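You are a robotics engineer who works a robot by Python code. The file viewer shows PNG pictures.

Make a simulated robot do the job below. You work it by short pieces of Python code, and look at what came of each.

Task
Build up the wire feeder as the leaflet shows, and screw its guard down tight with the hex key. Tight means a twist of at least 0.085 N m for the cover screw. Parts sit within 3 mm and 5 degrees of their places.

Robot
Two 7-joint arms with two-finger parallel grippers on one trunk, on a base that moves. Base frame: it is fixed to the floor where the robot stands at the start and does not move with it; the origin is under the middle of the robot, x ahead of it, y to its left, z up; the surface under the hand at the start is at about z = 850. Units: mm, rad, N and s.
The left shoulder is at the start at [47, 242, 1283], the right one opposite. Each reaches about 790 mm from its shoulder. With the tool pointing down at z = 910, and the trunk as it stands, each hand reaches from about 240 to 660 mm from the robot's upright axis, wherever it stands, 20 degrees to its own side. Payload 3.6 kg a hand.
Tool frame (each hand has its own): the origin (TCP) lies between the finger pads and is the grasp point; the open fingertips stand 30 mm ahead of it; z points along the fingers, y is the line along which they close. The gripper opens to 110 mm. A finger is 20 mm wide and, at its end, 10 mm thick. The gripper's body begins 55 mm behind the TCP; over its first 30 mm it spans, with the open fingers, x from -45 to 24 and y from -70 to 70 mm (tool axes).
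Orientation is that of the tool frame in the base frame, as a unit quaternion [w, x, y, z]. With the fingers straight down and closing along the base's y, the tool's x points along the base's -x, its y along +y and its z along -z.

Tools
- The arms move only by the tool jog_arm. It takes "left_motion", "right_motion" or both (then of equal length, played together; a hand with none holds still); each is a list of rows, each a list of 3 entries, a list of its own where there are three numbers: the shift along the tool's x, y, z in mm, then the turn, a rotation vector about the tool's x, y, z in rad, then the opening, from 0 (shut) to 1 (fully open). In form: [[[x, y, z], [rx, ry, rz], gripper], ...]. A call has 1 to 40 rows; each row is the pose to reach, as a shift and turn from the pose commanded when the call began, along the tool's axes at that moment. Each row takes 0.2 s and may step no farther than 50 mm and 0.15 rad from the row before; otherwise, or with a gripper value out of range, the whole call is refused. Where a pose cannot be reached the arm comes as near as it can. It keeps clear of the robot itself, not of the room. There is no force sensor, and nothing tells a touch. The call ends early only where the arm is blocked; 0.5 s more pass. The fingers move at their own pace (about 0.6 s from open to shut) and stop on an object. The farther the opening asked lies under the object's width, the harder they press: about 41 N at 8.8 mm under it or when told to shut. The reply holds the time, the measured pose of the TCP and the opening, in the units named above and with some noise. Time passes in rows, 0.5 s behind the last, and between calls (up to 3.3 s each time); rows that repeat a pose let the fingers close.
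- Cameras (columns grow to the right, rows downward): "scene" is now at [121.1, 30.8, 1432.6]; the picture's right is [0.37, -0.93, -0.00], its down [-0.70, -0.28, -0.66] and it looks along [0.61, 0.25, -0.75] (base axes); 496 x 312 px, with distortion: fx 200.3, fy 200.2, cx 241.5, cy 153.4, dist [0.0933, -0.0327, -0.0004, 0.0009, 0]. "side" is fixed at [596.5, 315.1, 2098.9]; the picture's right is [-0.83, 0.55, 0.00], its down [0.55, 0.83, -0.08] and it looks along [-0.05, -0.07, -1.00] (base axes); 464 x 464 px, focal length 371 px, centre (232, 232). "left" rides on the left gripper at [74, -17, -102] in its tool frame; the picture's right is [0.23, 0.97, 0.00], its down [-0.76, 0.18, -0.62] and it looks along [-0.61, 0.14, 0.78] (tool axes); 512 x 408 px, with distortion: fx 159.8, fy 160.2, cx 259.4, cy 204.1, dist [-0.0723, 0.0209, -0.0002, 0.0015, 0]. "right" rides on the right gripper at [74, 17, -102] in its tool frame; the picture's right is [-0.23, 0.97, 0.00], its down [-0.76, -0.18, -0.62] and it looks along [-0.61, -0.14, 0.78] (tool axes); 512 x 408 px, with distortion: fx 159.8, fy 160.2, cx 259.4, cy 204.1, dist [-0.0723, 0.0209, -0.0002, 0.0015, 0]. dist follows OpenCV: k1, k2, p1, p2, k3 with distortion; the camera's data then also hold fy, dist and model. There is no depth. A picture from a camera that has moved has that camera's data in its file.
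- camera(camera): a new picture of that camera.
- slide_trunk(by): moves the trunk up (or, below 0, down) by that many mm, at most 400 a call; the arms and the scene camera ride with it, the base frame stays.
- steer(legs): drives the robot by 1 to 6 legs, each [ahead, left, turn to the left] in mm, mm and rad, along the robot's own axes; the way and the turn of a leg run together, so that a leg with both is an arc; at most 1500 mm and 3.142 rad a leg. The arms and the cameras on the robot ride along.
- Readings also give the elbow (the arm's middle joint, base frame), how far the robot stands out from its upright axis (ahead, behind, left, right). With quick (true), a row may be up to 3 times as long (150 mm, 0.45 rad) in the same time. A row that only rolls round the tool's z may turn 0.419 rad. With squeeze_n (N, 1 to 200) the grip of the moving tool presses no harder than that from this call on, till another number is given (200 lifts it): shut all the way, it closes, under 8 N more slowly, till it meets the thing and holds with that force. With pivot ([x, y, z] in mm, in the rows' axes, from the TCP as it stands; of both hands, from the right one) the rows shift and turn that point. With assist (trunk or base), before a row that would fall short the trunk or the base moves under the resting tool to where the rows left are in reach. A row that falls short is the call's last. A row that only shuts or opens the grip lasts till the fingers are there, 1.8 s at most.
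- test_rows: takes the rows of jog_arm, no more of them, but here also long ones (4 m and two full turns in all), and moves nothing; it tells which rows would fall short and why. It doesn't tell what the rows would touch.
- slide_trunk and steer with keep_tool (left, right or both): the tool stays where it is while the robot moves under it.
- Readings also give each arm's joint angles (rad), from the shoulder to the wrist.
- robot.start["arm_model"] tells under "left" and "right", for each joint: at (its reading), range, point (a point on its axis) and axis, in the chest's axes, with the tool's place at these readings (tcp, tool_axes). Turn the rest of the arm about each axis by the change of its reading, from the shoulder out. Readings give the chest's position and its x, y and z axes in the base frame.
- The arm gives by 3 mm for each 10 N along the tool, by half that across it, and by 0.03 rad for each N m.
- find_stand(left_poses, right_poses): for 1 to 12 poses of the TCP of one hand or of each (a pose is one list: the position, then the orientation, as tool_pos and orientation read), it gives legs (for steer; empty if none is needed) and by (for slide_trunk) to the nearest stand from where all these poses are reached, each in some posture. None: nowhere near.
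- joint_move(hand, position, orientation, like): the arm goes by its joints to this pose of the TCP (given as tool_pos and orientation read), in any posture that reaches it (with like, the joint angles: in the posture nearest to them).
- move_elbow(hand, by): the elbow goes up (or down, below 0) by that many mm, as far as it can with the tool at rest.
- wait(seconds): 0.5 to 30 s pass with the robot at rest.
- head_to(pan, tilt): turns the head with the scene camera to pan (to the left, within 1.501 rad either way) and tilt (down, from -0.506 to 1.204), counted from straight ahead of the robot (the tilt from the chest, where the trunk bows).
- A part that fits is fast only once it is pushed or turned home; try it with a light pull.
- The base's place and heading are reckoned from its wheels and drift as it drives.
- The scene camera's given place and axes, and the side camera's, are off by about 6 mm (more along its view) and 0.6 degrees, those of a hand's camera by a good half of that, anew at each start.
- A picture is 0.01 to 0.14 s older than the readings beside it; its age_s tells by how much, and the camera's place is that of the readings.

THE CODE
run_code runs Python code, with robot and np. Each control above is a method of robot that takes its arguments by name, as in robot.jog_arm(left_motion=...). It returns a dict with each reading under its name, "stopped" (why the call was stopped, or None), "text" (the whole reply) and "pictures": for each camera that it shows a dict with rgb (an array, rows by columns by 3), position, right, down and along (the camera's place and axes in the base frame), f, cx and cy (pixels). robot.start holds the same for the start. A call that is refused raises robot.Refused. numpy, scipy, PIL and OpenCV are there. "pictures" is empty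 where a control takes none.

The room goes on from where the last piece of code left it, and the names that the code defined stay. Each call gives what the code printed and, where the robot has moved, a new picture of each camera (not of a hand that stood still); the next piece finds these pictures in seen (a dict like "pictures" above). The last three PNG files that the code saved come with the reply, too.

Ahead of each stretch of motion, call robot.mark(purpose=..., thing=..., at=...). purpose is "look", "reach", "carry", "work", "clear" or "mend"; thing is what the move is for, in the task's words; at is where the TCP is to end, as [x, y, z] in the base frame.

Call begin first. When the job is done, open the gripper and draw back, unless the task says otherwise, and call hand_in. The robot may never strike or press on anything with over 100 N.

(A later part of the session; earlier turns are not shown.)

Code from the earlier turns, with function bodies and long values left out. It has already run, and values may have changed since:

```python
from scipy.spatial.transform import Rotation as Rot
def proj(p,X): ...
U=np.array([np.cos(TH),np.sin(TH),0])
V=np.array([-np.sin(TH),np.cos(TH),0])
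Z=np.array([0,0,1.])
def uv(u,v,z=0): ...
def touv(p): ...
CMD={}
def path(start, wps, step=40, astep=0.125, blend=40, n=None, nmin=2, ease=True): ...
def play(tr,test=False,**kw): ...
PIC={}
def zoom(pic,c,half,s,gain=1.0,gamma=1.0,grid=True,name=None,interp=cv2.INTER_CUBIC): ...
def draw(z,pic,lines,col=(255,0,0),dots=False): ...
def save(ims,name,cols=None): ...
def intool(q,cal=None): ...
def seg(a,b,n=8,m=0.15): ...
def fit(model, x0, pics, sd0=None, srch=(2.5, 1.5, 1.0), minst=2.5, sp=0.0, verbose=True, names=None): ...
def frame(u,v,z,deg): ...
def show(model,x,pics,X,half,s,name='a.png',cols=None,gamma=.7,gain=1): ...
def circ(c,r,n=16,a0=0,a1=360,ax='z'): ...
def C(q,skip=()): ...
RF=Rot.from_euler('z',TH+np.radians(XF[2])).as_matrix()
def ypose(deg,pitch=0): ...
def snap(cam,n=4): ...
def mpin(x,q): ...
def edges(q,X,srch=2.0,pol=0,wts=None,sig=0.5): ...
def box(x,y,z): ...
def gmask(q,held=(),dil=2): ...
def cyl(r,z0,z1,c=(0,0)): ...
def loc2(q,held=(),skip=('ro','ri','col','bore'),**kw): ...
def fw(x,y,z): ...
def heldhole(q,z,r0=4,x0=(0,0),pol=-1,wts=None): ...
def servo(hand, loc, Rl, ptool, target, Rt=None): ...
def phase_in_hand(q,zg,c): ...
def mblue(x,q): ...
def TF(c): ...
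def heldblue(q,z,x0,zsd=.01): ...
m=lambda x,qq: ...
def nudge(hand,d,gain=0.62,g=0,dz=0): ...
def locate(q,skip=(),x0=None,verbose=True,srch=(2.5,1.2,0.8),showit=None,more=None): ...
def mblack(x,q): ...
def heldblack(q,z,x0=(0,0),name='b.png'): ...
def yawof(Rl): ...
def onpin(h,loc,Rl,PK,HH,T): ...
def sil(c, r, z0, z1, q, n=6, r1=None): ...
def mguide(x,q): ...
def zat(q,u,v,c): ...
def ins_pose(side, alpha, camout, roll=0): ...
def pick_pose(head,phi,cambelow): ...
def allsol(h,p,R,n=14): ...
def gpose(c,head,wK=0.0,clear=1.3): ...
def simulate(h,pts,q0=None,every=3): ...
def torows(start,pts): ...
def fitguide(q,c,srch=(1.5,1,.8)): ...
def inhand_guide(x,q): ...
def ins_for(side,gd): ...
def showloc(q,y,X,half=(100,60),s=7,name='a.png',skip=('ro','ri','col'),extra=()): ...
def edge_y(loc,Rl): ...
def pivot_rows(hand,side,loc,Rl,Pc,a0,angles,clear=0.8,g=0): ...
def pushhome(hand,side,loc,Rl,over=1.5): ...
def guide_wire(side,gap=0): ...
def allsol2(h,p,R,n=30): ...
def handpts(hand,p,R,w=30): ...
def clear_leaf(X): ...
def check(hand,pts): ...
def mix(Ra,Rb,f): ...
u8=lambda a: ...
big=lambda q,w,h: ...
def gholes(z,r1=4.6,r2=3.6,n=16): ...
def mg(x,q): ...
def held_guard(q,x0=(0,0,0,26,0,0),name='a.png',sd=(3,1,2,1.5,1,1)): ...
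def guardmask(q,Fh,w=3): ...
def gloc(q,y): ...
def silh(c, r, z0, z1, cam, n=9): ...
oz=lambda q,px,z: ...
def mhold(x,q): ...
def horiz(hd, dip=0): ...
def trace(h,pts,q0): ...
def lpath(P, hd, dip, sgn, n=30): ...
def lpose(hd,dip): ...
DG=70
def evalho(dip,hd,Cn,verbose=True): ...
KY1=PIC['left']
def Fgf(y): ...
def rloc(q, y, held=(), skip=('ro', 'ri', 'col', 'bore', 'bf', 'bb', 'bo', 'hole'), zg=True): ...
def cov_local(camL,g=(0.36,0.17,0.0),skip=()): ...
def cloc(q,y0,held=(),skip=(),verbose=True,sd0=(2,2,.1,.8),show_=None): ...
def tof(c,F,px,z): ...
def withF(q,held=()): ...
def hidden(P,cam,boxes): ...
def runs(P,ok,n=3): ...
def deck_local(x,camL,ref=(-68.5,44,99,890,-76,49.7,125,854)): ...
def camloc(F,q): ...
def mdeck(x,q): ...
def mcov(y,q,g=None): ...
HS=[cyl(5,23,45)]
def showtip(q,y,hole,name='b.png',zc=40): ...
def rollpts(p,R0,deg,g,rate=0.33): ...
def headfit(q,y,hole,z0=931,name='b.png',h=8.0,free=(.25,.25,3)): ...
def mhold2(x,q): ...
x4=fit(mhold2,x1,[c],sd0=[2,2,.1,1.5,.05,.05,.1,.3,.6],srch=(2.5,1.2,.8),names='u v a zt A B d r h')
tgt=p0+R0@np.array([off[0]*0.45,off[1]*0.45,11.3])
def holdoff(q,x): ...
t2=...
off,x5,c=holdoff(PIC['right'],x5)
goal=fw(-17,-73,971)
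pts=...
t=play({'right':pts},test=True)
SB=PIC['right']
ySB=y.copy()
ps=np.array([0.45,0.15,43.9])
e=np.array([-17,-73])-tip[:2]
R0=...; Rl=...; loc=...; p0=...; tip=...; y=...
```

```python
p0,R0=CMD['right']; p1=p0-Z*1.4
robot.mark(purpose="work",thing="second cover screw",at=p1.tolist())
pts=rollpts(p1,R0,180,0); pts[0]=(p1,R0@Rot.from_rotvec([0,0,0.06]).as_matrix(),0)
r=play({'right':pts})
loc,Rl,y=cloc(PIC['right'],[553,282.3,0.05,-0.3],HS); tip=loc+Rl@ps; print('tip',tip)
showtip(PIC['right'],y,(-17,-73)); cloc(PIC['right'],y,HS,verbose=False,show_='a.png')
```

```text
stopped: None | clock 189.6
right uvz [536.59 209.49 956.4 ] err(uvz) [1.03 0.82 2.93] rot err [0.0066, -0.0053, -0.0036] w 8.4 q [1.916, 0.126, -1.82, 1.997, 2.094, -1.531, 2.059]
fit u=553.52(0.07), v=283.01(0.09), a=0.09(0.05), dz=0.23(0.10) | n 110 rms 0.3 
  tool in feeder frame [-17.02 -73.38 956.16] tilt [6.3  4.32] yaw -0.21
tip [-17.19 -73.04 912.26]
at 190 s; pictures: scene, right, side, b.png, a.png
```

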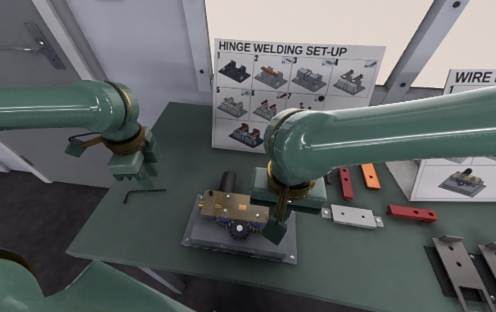

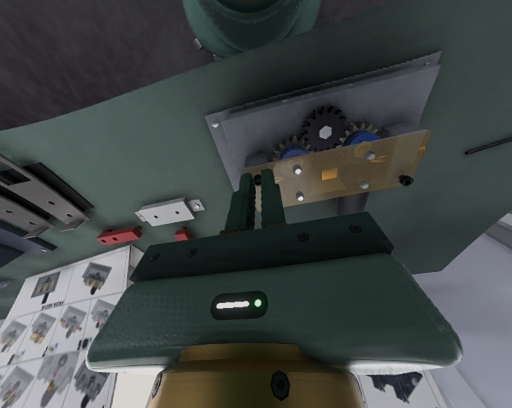

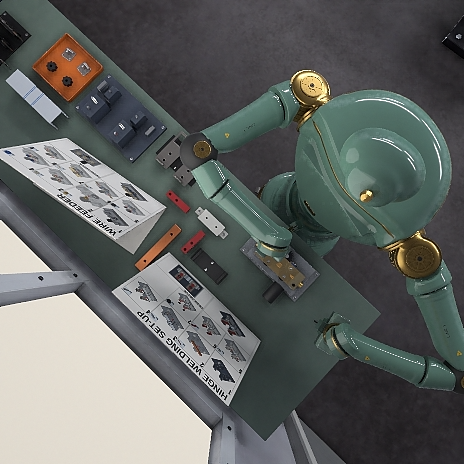

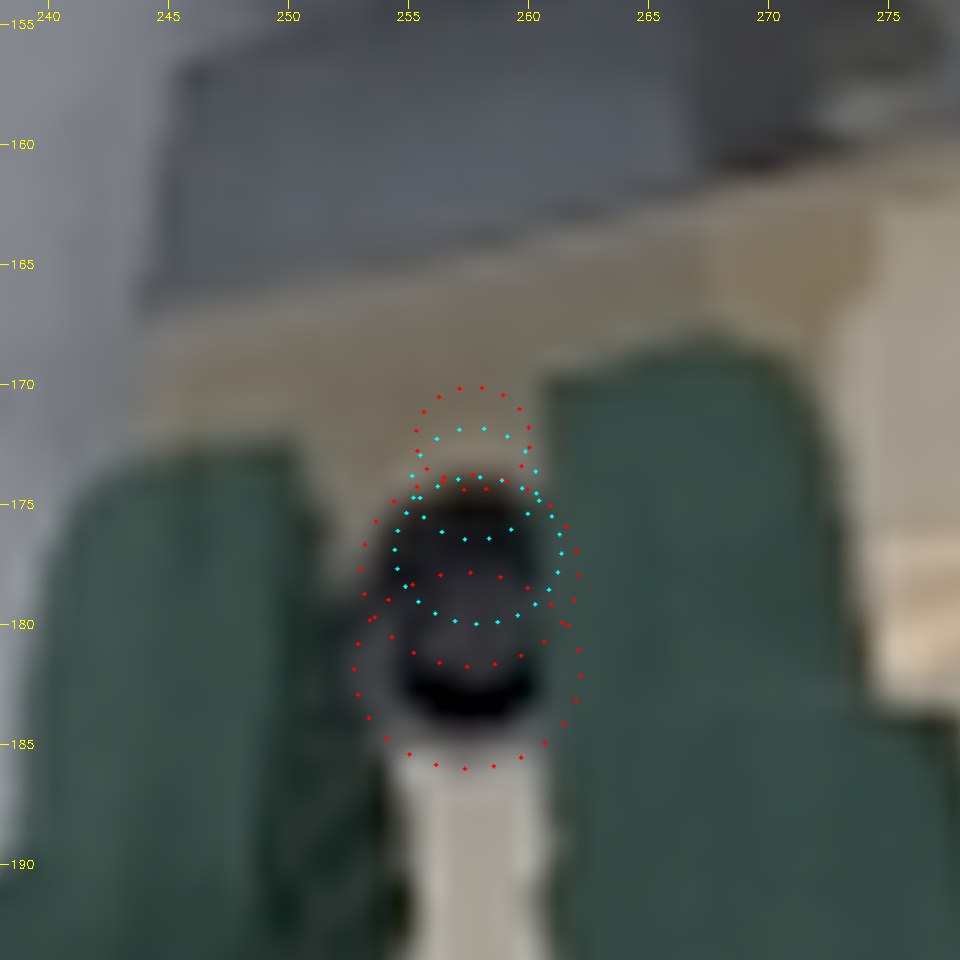

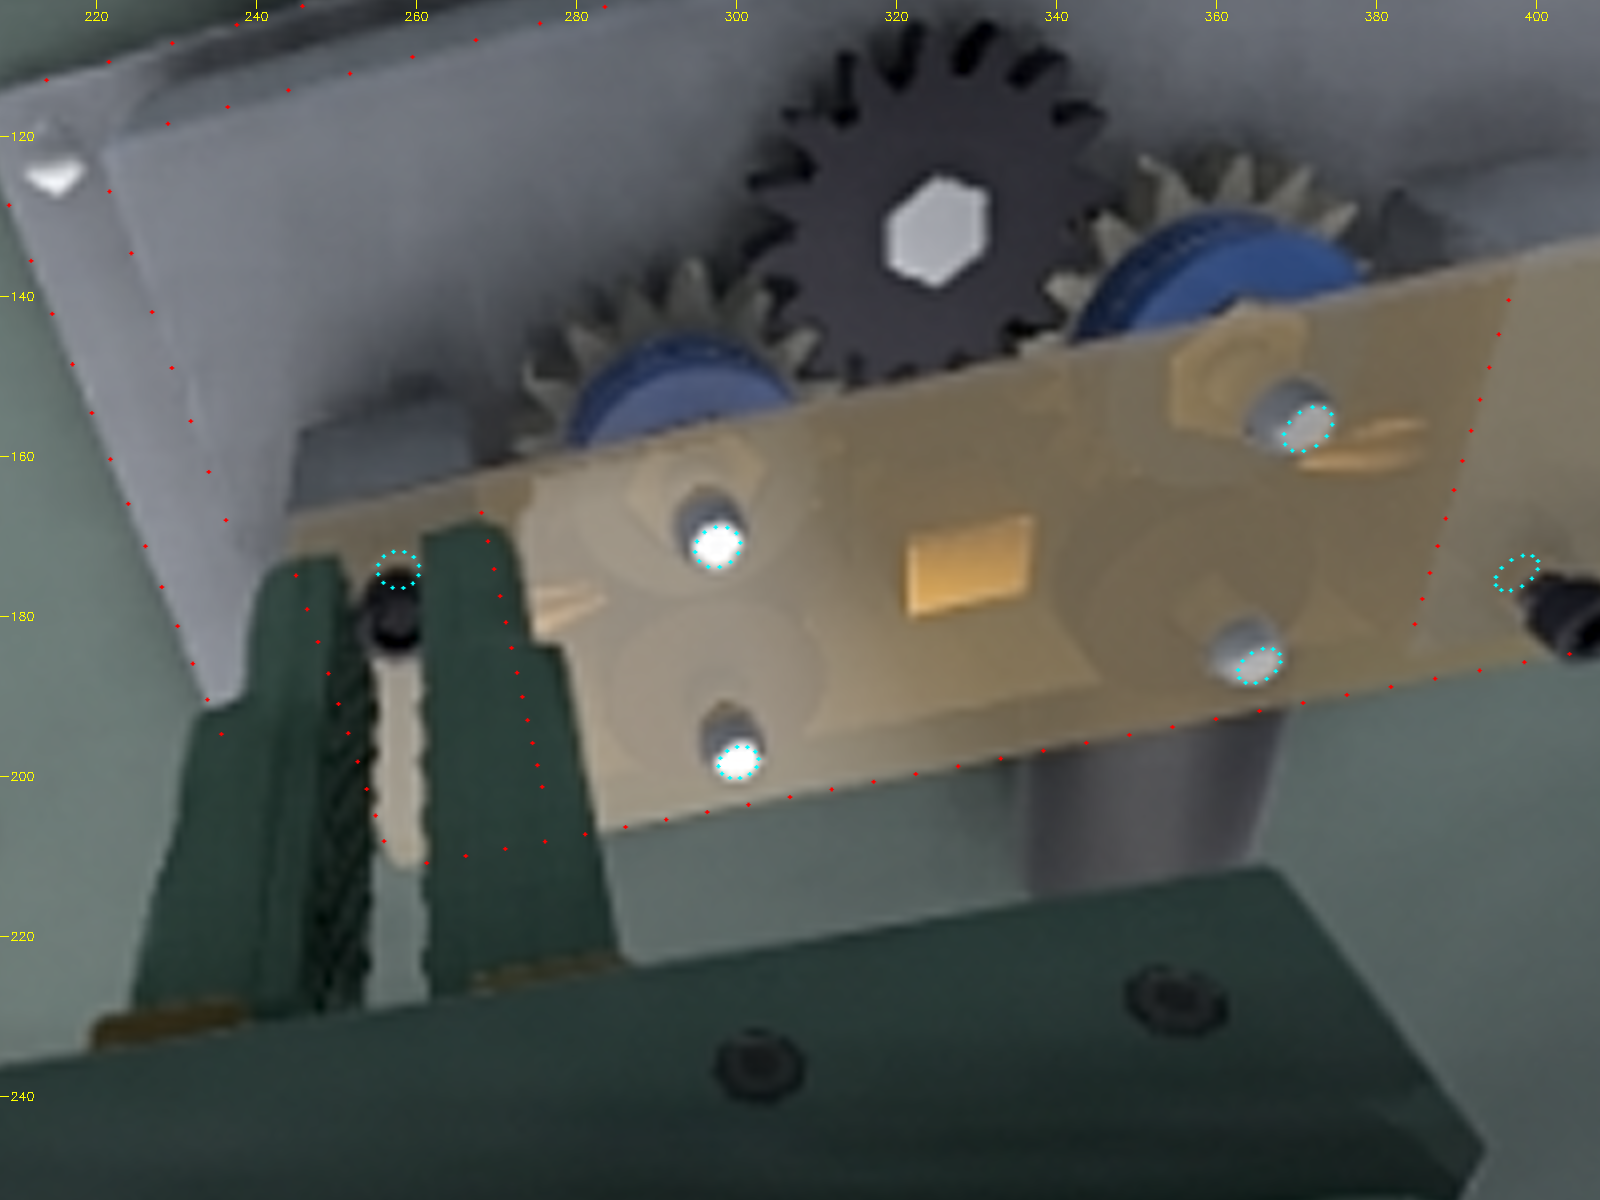

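```python
KP=dict(L=89.0,S=33.5,rb=7.0,w=2.65)
def key_outline(L,S,rb,w):
    # key frame: origin at the corner of the axes, +x along the long arm, +y along the short arm
    a=np.radians(np.linspace(195,255,5)); c=np.array([rb,rb,0])
    arc=lambda r:c+r*np.c_[np.cos(a),np.sin(a),0*a]
    return dict(lo=seg([rb,-w,0],[L,-w,0],16,.04),li=seg([rb,w,0],[L,w,0],16,.04),so=seg([-w,rb,0],[-w,S,0],8,.08),si=seg([w,rb,0],[w,S,0],8,.08),ao=arc(rb+w),ai=arc(rb-w),
                le=seg([L,-w,0],[L,w,0],3,.35),se=seg([-w,S,0],[w,S,0],3,.35))
def Fkey(u,v,z,deg):
    a=np.radians(deg); ex=np.cos(a)*U+np.sin(a)*V; ey=np.sin(a)*U-np.cos(a)*V; o=uv(u,v,z)
    return lambda P:o+np.atleast_2d(np.array(P,float))@np.array([ex,ey,np.cross(ex,ey)])
def mkey(x,q):
    F=Fkey(x[0],x[1],x[2],x[3]); return [(F(e),0) for k,e in key_outline(*x[4:8]).items() if k not in q.get('skip',())]
KY2=snap('left'); ck=C(KY2); ck['mask']=gmask(KY2)
ck1=C(KY1); ck1['mask']=gmask(KY1)
xk=fit(mkey,[584.8,584,852.4,-78.7,89,33.5,7,2.65],[ck],sd0=[3,3,.3,2,3,3,2,.5],srch=(2.5,1.2,.8),names='u v z a L S rb w')
fit(mkey,xk,[ck1],sd0=[3,3,.3,2,3,3,2,.5],srch=(2.5,1.2,.8),names='u v z a L S rb w')
show(mkey,xk,[ck],uv(585,545,852),(35,58),12,gamma=.7)
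print(touv(ck['ftool'][0]),touv(CMD['left'][0]))
```

```text
fit u=583.76(0.15), v=584.72(0.07), z=852.41(0.30), a=-78.82(0.15), L=92.47(0.31), S=32.80(0.22), rb=8.17(0.33), w=2.86(0.04) | n 64 rms 0.11 
fit u=583.75(0.15), v=584.67(0.07), z=852.41(0.30), a=-78.80(0.16), L=92.54(0.32), S=32.78(0.22), rb=8.18(0.34), w=2.86(0.04) | n 64 rms 0.14 
[596.67 514.29 927.48] [597.15 514.23 926.  ]
at 190 s; pictures: a.png
```

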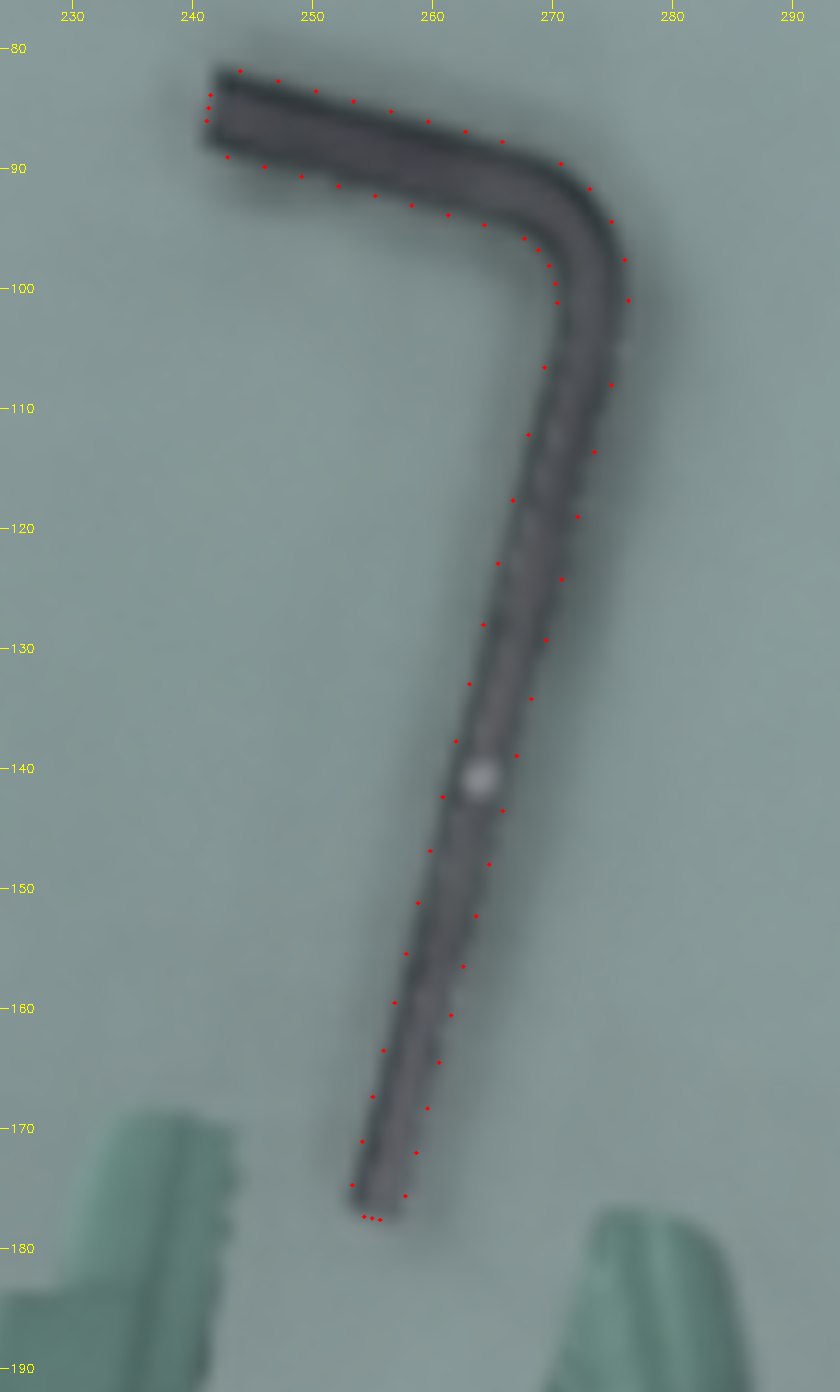

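```python
XK0=xk.copy(); Fk=Fkey(*xk[:4]); KY=xk[3]
gp=Fk([DG,0,0])[0]; gp[2]=880.0
tl=gp+np.array([0,0,-0.2])+U*0.2; Rk=ypose(KY); pl0=CMD['left'][0]
PICK=(tl.copy(),Rk.copy())
p0,R0=CMD['right']
L_=[(pl0+(tl-pl0)*f,Rk,g) for f,g in((.25,.22),(.6,.18),(.87,.15),(.97,.14),(1,.14))]
R_=[(p0+Z*1.8,R0,0.19),(p0+Z*1.8,R0,0.2),(p0+Z*8,R0,0.2),(p0+Z*15,R0,0.2),(p0+Z*18,R0,0.2)]
robot.mark(purpose="reach",thing="hex key",at=gp.tolist())
r=play({'left':L_,'right':R_},squeeze_n=25)
SC5=PIC['right']; loc,Rl,y=cloc(SC5,y,[]); ySC5=y.copy()
print('screw 2'); headfit(SC5,y,(-17,-73),z0=932,h=6); print('screw 1'); headfit(SC5,y,(17,73),z0=932,h=6,name='c.png')
def keytool(q,x0,skip=('le',),name='a.png',sd0=(3,2,2,2,2,2)):
    # key frame in the left tool frame: origin x0[:3]; long arm along -x, short arm along -y
    t=intool(q); t['mask']=gmask(q,dil=1); t['skip']=skip
    def Ft(x):
        Rr=Rot.from_euler('zyx',x[3:6],degrees=True).as_matrix()@np.diag([-1,-1,1.]); return (lambda P:np.array(x[:3])+np.atleast_2d(np.array(P,float))@Rr.T),Rr
    m=lambda x,qq:[(Ft(x)[0](e),0) for k,e in key_outline(*XK0[4:8]).items() if k not in skip]
    x=fit(m,x0,[t],sd0=sd0,srch=(2.5,1.2,.8),names='x y z rz ry rx')
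    show(m,x,[t],[35,-8,28],(45,68),10,name=name,gamma=.7); return x,Ft(x)[1]
kx,kR=keytool(PIC['left'],[70,0,28,0,0,0],skip=(),sd0=(3,2,3,2,.3,.3))
```

```text
stopped: None | clock 191.1
left uvz [596.36 516.98 881.4 ] err(uvz) [-1.17  0.93  1.6 ] rot err [0.0044, -0.0005, -0.0013] w 15.8 q [1.34, 1.424, -1.56, 2.337, 1.744, -1.609, 0.278]
right uvz [536.05 209.82 972.4 ] err(uvz) [0.49 1.15 0.93] rot err [0.0018, 0.0022, -0.0016] w 21.7 q [1.955, 0.129, -1.801, 1.997, 2.155, -1.545, 2.053]
fit u=553.34(0.08), v=282.40(0.08), a=0.16(0.05), dz=-0.68(0.11) | n 115 rms 0.3 
  tool in feeder frame [-17.91 -72.94 972.51] tilt [-2.23  1.99] yaw -0.28
screw 2
fit dx=-0.14(0.29), dy=0.07(0.14), ztop=930.24(0.60) | n 22 rms 0.22 
screw 1
fit dx=-0.29(0.28), dy=0.08(0.24), ztop=931.27(0.34) | n 18 rms 0.3 
fit x=69.58(0.08), y=0.47(0.09), z=27.97(0.47), rz=-0.07(0.13), ry=-0.06(0.26), rx=-0.01(0.30) | n 53 rms 0.2
at 191 s; pictures: scene, right, left, side, b.png, c.png, a.png
```

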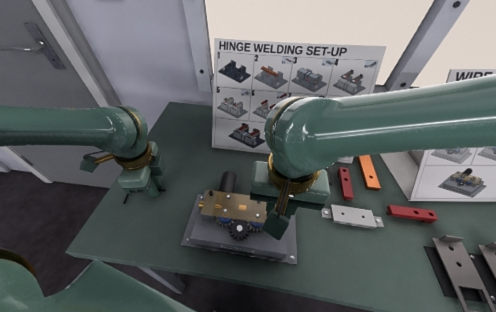

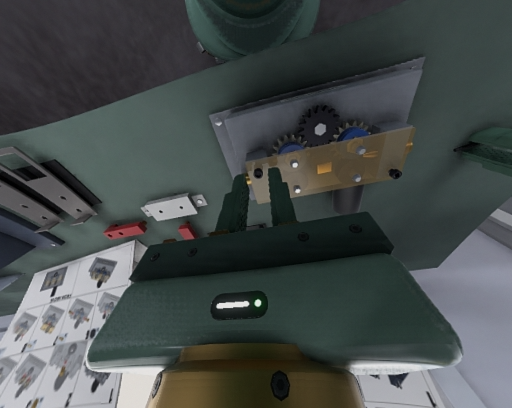

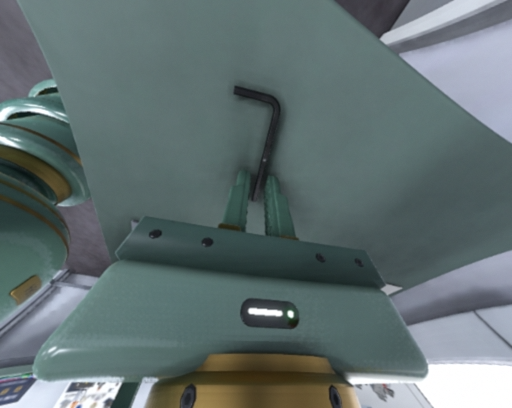

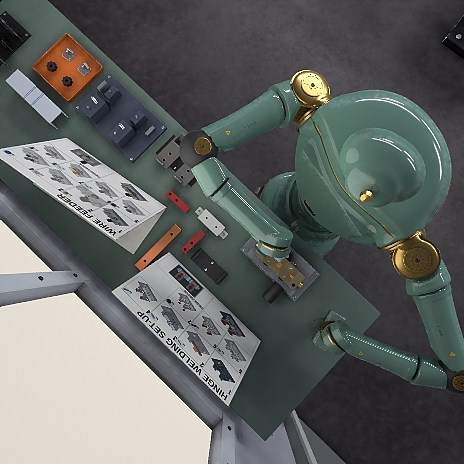

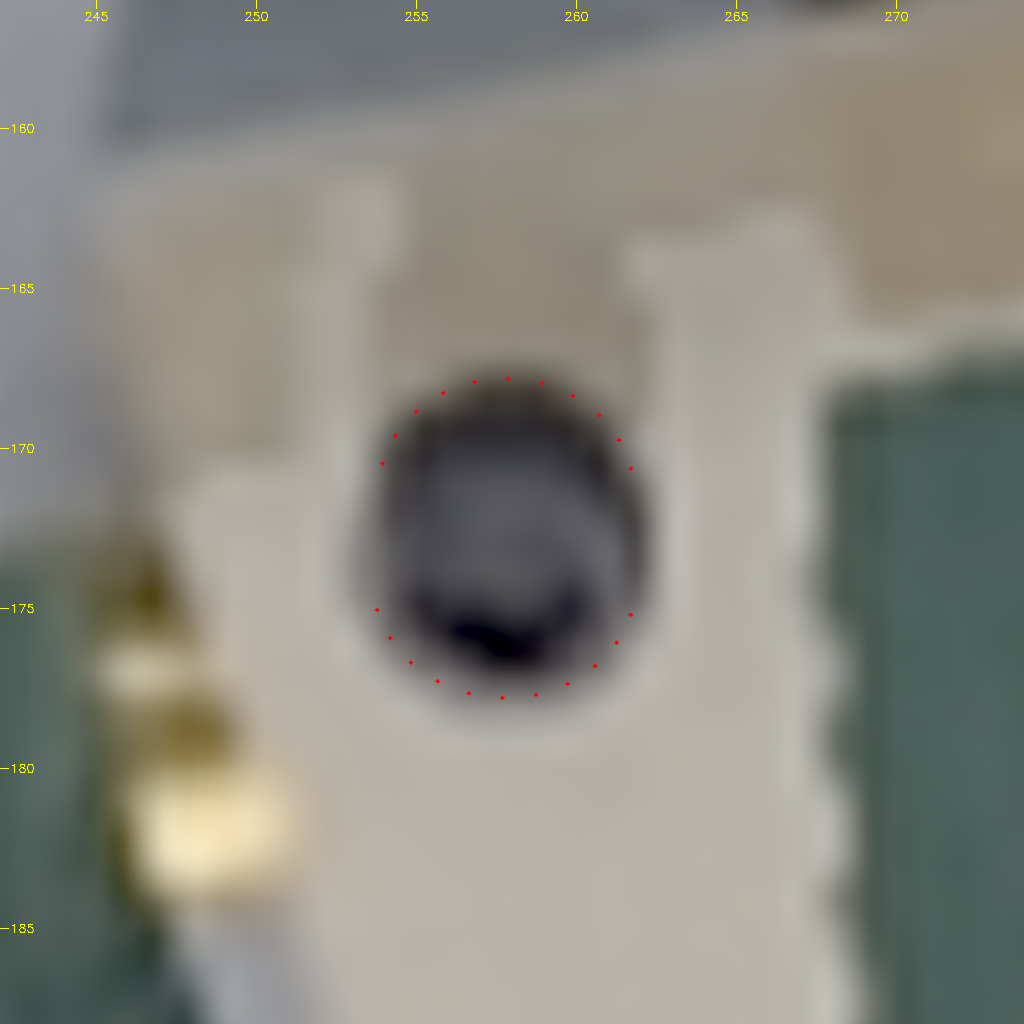

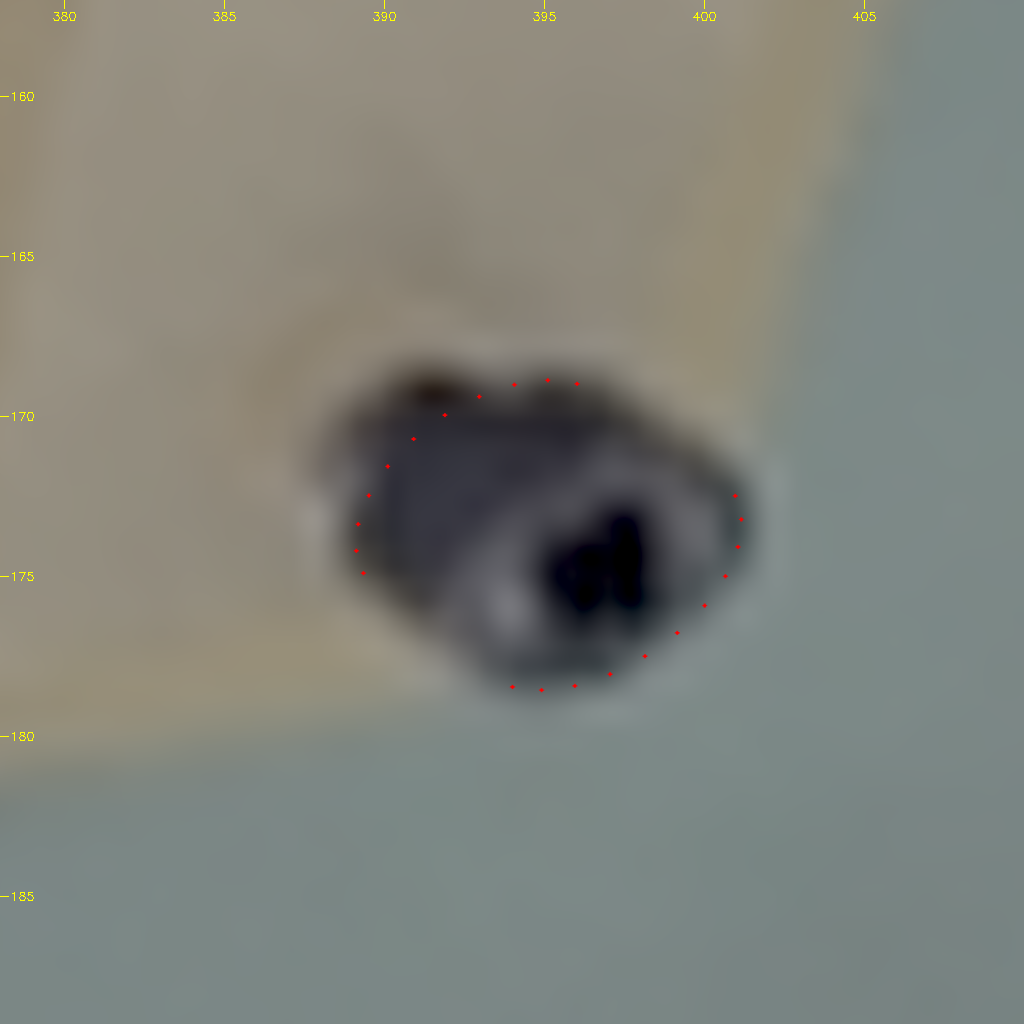

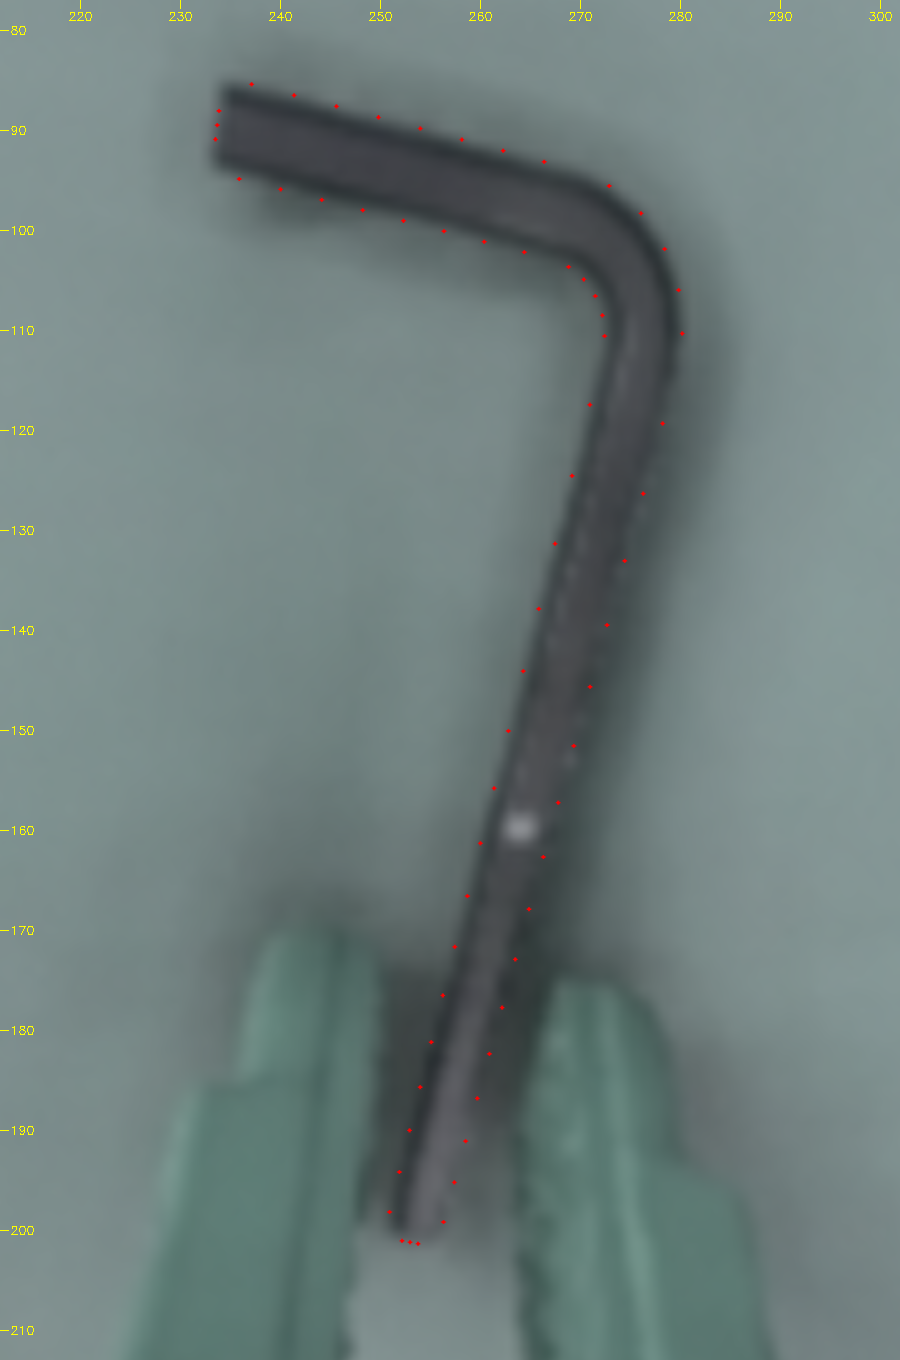

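```python
p0,R0=CMD['left']; p1=p0-Z*0.5
PICK=(p1.copy(),R0.copy())
r=play({'left':[(p1,R0,0.1),(p1,R0,0),(p1,R0,0)]},squeeze_n=25)
kx,kR=keytool(PIC['left'],kx,sd0=(3,2,3,2,3,5))
```

```text
stopped: None | clock 192.7
left uvz [596.63 517.23 879.8 ] err(uvz) [-0.91  1.18  0.5 ] rot err [0.0039, 0.0023, -0.0013] w 4.7 q [1.339, 1.424, -1.56, 2.334, 1.742, -1.607, 0.276]
fit x=69.62(0.11), y=0.24(0.15), z=28.30(1.22), rz=0.09(0.34), ry=0.87(2.55), rx=0.16(3.40) | n 43 rms 0.21
at 193 s; pictures: scene, left, side, a.png
```

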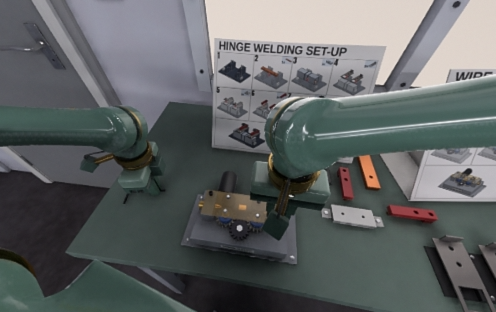

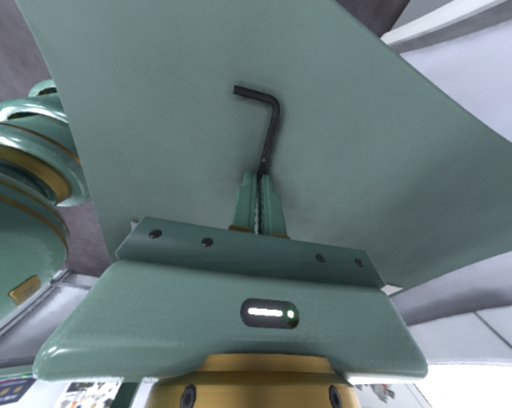

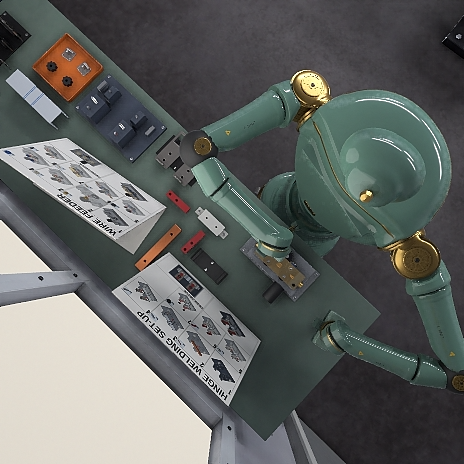

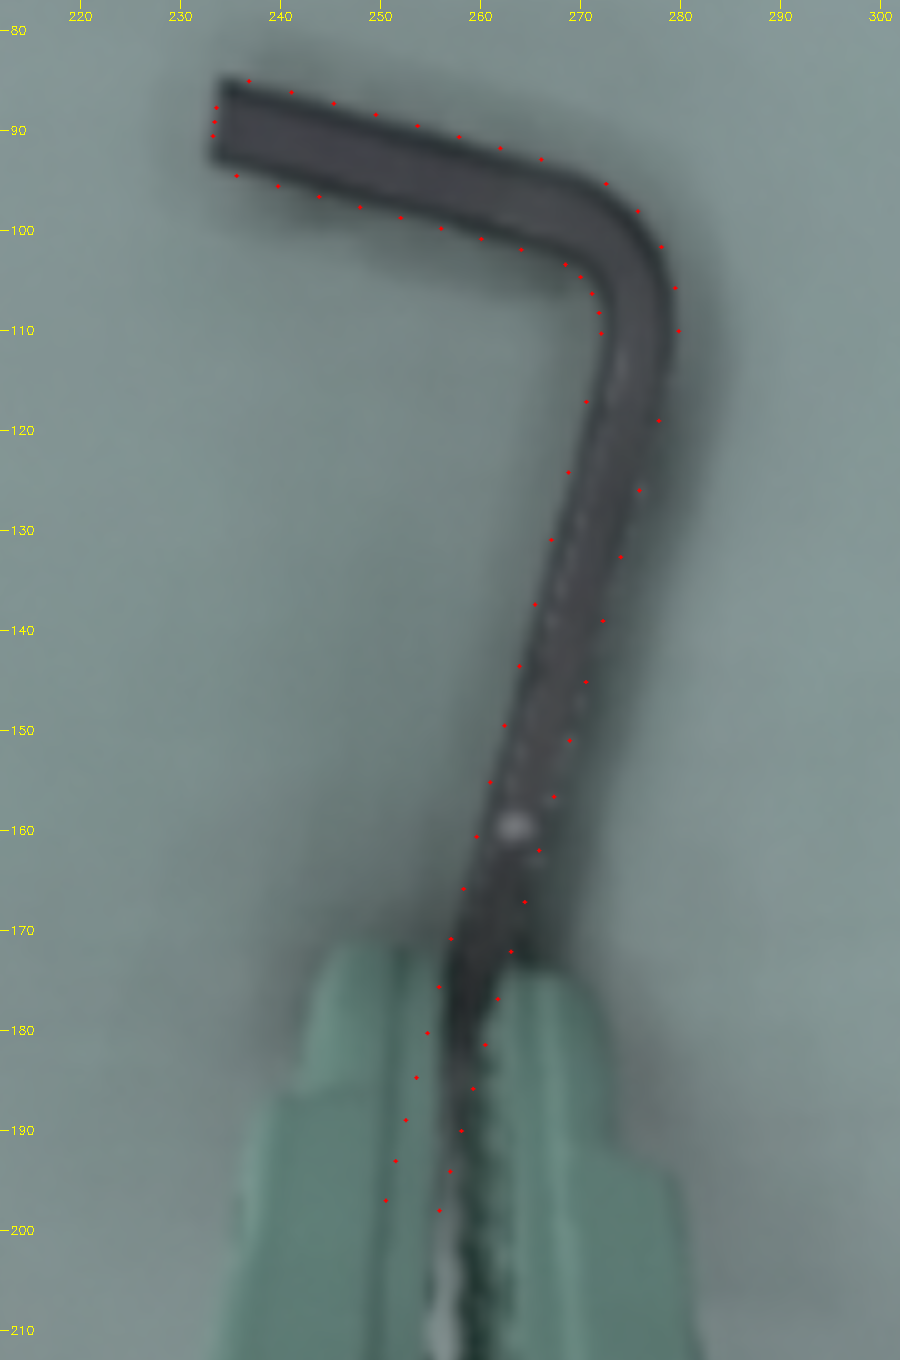

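```python
KD=np.array([69.6,0.1,28.0]); ZK=22.0
CN=uv(675,360,990); RLh=lpose(-105,45); PLh=CN-RLh@KD
kz=-RLh[:,1]; RRh=np.c_[RLh[:,0],np.cross(kz,RLh[:,0]),kz]; PRh=CN-kz*ZK; PRpre=PRh-kz*32
print('left',touv(PLh).round(),'right',touv(PRh).round(),touv(PRpre).round())
p0,R0=CMD['left']
NR=26
ptsL=[(p0+Z*4,R0,0)]+path((p0+Z*4,R0,0),[(p0+Z*60+U*12,R0,0),(uv(635,470,1010),mix(R0,RLh,0.55),0),(PLh,RLh,0)],n=NR-1,blend=60)
q0,S0=CMD['right']
ax=np.cross(-Z,kz); ax/=np.linalg.norm(ax)
half=Rot.from_rotvec(ax*np.radians(22.5)).as_matrix()@ypose(82.5)
ptsR=path((q0,S0,0.2),[(uv(590,235,1025),half,0.22),(PRpre,RRh,0.24)],n=NR,blend=80)
check('left',ptsL); check('right',ptsR)
from scipy.spatial import cKDTree
def dense(hand,p,R,w=25):
    s=1 if hand=='right' else -1
    def grid(xr,yr,zr,d=10): return np.array(np.meshgrid(*[np.linspace(a,b,max(2,int(abs(b-a)/d)+1)) for a,b in(xr,yr,zr)])).reshape(3,-1).T
    P=[grid((-10,10),(-w/2-10,w/2+10),(0,30),5),grid((-10,10),(-w/2-16,w/2+16),(-55,0)),grid((-45,24),(-70,70),(-55,-85)),grid((-45,35),(-70,70),(-85,-120))]+[circ([0,0,z],50,20) for z in range(-130,-290,-15)]+[grid((55,110),(s*17-24,s*17+24),(-90,-142))]
    return np.concatenate(P)@R.T+p
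gap=lambda a,b,wl=6,wr=27:cKDTree(dense('left',a[0],a[1],wl)).query(dense('right',b[0],b[1],wr))[0].min()
print('gap',[int(gap(a,b)) for a,b in zip(ptsL,ptsR)],'at grip',gap((PLh,RLh),(PRh,RRh)))
simulate('left',ptsL,every=5); simulate('right',ptsR,every=5)
t=play({'left':ptsL+[ptsL[-1]]*3,'right':ptsR+[(PRpre+(PRh-PRpre)*f,RRh,0.2) for f in(.4,.8,1)]},test=True)
```

```text
left [ 613.  397. 1010.] right [ 671.  345. 1006.] [ 665.  323. 1028.]
leaflet [130, 134, 143, 147, 149, 149, 150, 150, 151, 153, 154, 156, 159, 162, 159, 154, 150, 146, 143, 138, 133, 128, 125, 123, 122, 121]
lowest [853, 869, 897, 912, 918, 923, 928, 933, 938, 943, 948, 953, 959, 964, 967, 970, 970, 970, 970, 970, 970, 970, 970, 970, 971, 971] max u 752
leaflet [239, 234, 229, 225, 221, 218, 215, 213, 211, 209, 208, 207, 203, 198, 193, 188, 183, 179, 175, 172, 168, 158, 149, 138, 130, 127]
lowest [943, 947, 951, 955, 959, 963, 967, 972, 976, 981, 985, 988, 990, 990, 990, 989, 988, 987, 987, 987, 987, 987, 988, 988, 989, 989] max u 755
gap [180, 175, 169, 169, 172, 177, 182, 188, 193, 198, 193, 184, 173, 161, 148, 135, 122, 111, 102, 90, 76, 64, 55, 50, 44, 41] at grip 14.824641648282746
0 [598. 516. 883.] [ 1.35  1.42 -1.56  2.33  1.75 -1.61  0.27] 0.0 0.0 elb [ 462.  762. 1145.]
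5 [615. 506. 955.] [ 1.48  1.48 -1.43  2.37  1.97 -1.68  0.02] 0.0 0.0 elb [ 450.  768. 1163.]
10 [626. 486. 985.] [ 1.51  1.55 -1.38  2.36  2.01 -1.46 -0.6 ] 0.0 0.0 elb [ 432.  776. 1170.]
15 [ 633.  464. 1009.] [ 1.52  1.56 -1.35  2.3   2.17 -1.31 -1.23] 0.0 0.0 elb [ 429.  777. 1172.]
20 [ 622.  427. 1010.] [ 1.48  1.5  -1.37  2.26  2.32 -1.2  -1.82] 0.0 0.0 elb [ 446.  770. 1166.]
25 [ 613.  397. 1010.] [ 1.45  1.4  -1.37  2.2   2.46 -1.22 -2.24] 0.0 0.0 elb [ 472.  757. 1156.]
0 [538. 210. 974.] [ 1.94  0.13 -1.79  2.    2.13 -1.55  2.  ] 0.0 0.0 elb [ 514.  -72. 1233.]
5 [560. 220. 996.] [ 1.83  0.21 -1.63  2.02  2.   -1.6   1.44] 0.0 0.0 elb [ 511.  -95. 1203.]
10 [ 582.  231. 1017.] [ 1.69  0.26 -1.45  1.98  1.96 -1.62  0.75] 0.0 0.0 elb [ 507. -111. 1164.]
15 [ 610.  258. 1026.] [ 1.55  0.22 -1.32  1.91  1.83 -1.61  0.1 ] 0.0 0.0 elb [ 508.  -98. 1124.]
20 [ 641.  294. 1027.] [ 1.4   0.14 -1.22  1.8   1.67 -1.51 -0.62] 0.0 0.0 elb [ 506.  -73. 1082.]
25 [ 665.  323. 1028.] [ 1.32  0.05 -1.14  1.64  1.65 -1.42 -1.29] 0.0 0.0 elb [ 504.  -46. 1060.]
every row is in reach
at 193 s; pictures: scene, side
```

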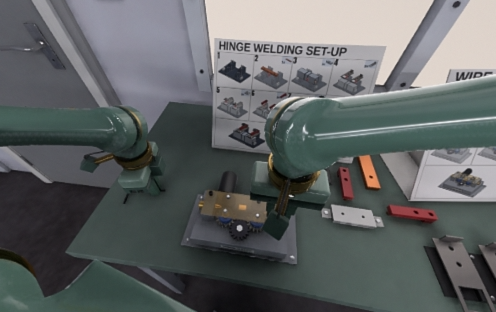

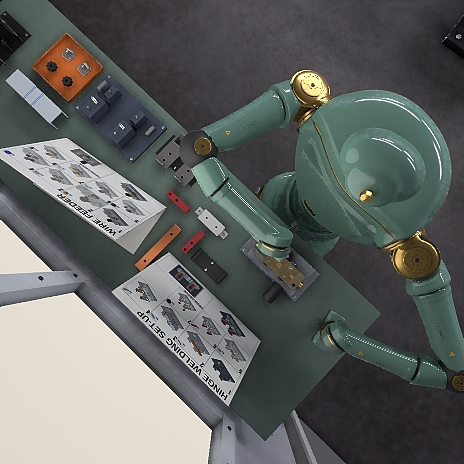

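```python
robot.mark(purpose="carry",thing="hex key",at=PLh.tolist())
r=play({'left':ptsL,'right':ptsR},squeeze_n=25)
HL1=PIC['left']; HR1=PIC['right']
kx,kR=keytool(HL1,[69.6,0.1,28,0,0,0],sd0=(1,1,1,2,3,8))
cl=C(HL1); cr=C(HR1); pl,Rl_=cl['ftool']; pr,Rr_=cr['ftool']
Kw=lambda P:(np.array(kx[:3])+np.atleast_2d(np.array(P,float))@kR.T)@Rl_.T+pl
print('corner in right tool',Rr_.T@(Kw([0,0,0])[0]-pr),'tip',Rr_.T@(Kw([0,32.8,0])[0]-pr),'end',Rr_.T@(Kw([92.5,0,0])[0]-pr))
z=zoom(cr,proj(cr,Kw([20,10,0]))[0],(60,60),9,gamma=.7); draw(z,cr,[Kw(seg([0,0,0],[92.5,0,0],20,0)),Kw(seg([0,0,0],[0,32.8,0],8,0))],dots=True)
z2=zoom(cl,proj(cl,Kw([10,0,0]))[0],(90,90),6,gamma=.7)
w=HR1['w']/2
draw(z2,cl,[np.array([[10,s*w,0],[10,s*w,30],[-10,s*w,30],[-10,s*w,0]])@Rr_.T+pr for s in(1,-1)])
save([z,z2],'b.png')
```

```text
stopped: None | clock 198.4
left uvz [ 613.46  396.97 1010.8 ] err(uvz) [ 0.55 -0.24  1.07] rot err [-0.0031, 0.0018, 0.0023] w 4.7 q [1.442, 1.4, -1.36, 2.199, 2.461, -1.216, -2.231]
right uvz [ 665.71  324.59 1030.1 ] err(uvz) [0.59 1.47 1.92] rot err [0.0013, 0.0016, -0.0007] w 25.6 q [1.323, 0.052, -1.138, 1.644, 1.656, -1.414, -1.285]
fit x=69.71(0.11), y=-0.23(0.11), z=25.58(0.90), rz=-0.35(0.35), ry=26.54(1.87), rx=-5.16(0.77) | n 51 rms 0.28 
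corner in right tool [ 1.27 -0.87 54.5 ] tip [ 1.08  2.28 87.15] end [-81.42  40.33  50.02]
at 198 s; pictures: scene, right, left, side, a.png
```

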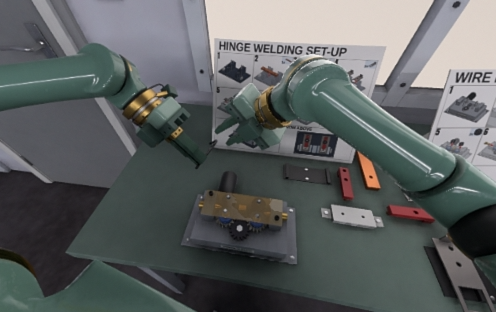

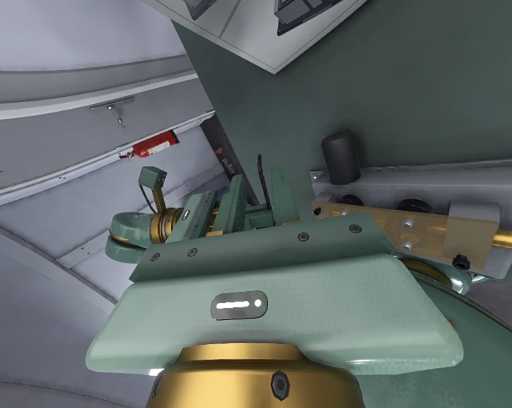

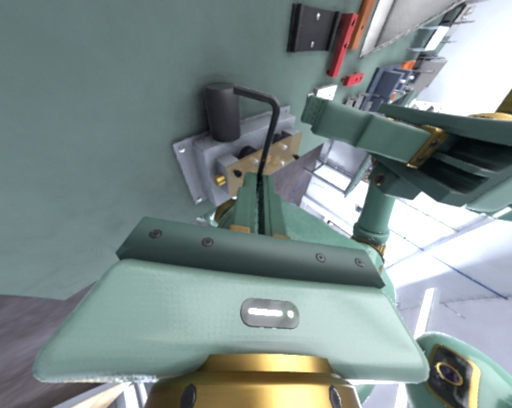

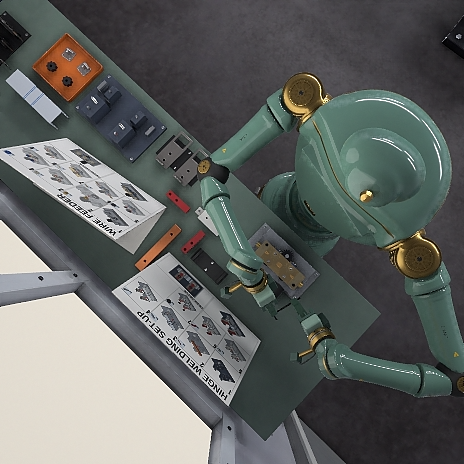

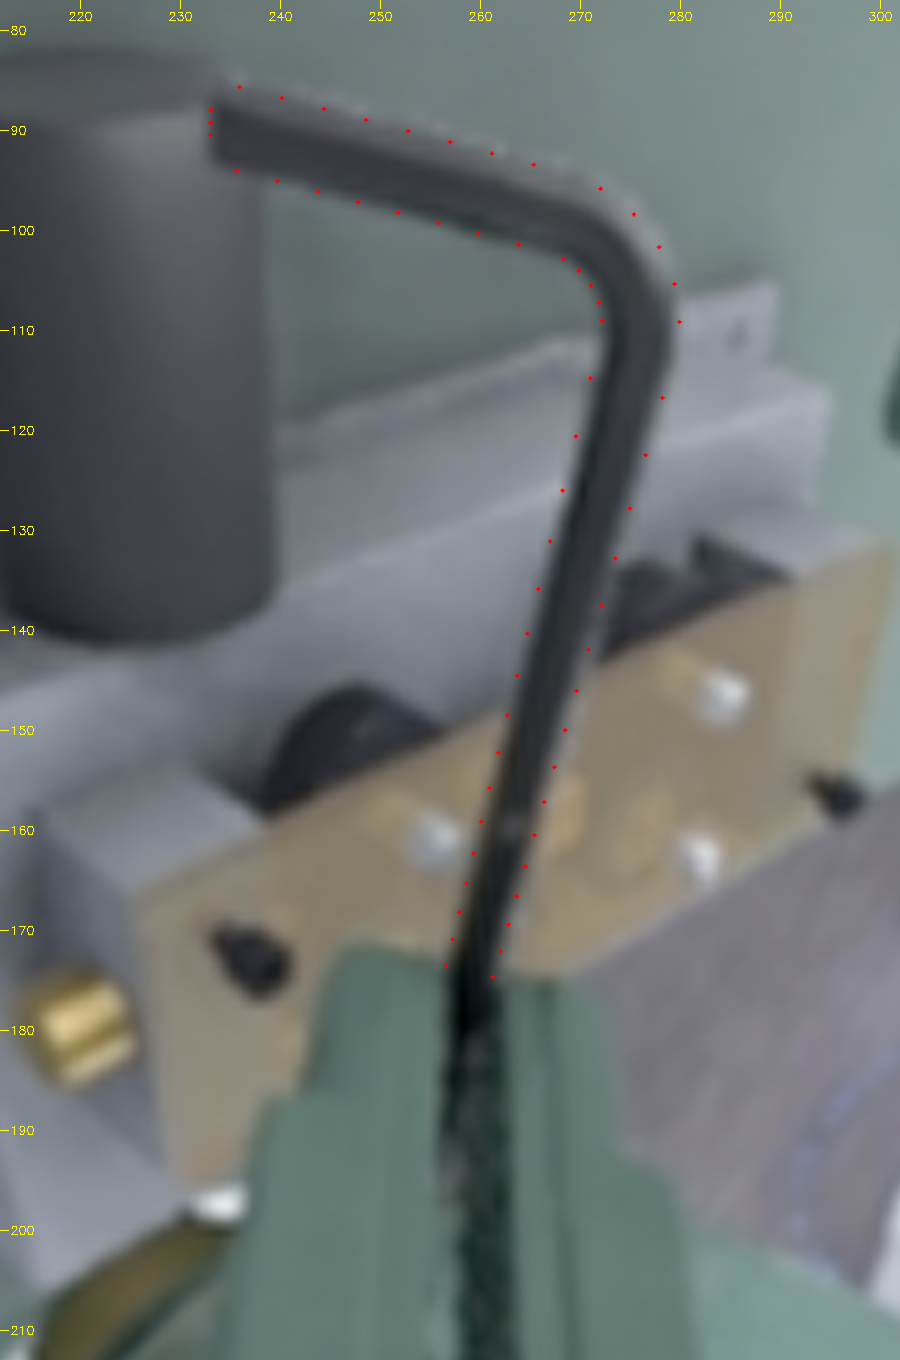

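```python
kx=np.array([69.6,0.2,28.0,0,0,0]); kR=np.diag([-1,-1,1.])
Kw=lambda P:(np.array(kx[:3])+np.atleast_2d(np.array(P,float))@kR.T)@Rl_.T+pl
print('corner in right tool',Rr_.T@(Kw([0,0,0])[0]-pr),'tip',Rr_.T@(Kw([0,32.8,0])[0]-pr),'end',Rr_.T@(Kw([92.5,0,0])[0]-pr))
def keyaxis(L=92.5,S=32.8,rb=8.17):
    a=np.radians(np.linspace(180,270,6)); return np.r_[seg([0,S,0],[0,rb,0],6,0),np.array([rb,rb,0])+rb*np.c_[np.cos(a),np.sin(a),0*a],seg([rb,0,0],[L,0,0],16,0)]
z=zoom(cr,proj(cr,Kw([10,10,0]))[0],(32,45),13,gamma=.7); draw(z,cr,[Kw(keyaxis())],dots=True)
z2=zoom(cl,proj(cl,Kw([0,-20,0]))[0],(55,65),9,gamma=.7)
w=HR1['w']/2
draw(z2,cl,[np.array([[10,s*w,0],[10,s*w,30],[-10,s*w,30],[-10,s*w,0]])@Rr_.T+pr for s in(-1,1)]+[np.array([[10,-w-10,0],[10,-w-10,30],[-10,-w-10,30],[-10,-w-10,0]])@Rr_.T+pr])
save([z,z2],'b.png')
```

```text
corner in right tool [ 1.16  1.54 54.07] tip [ 1.14  1.66 86.87] end [-91.34   1.66  54.01]
at 198 s; pictures: b.png
```

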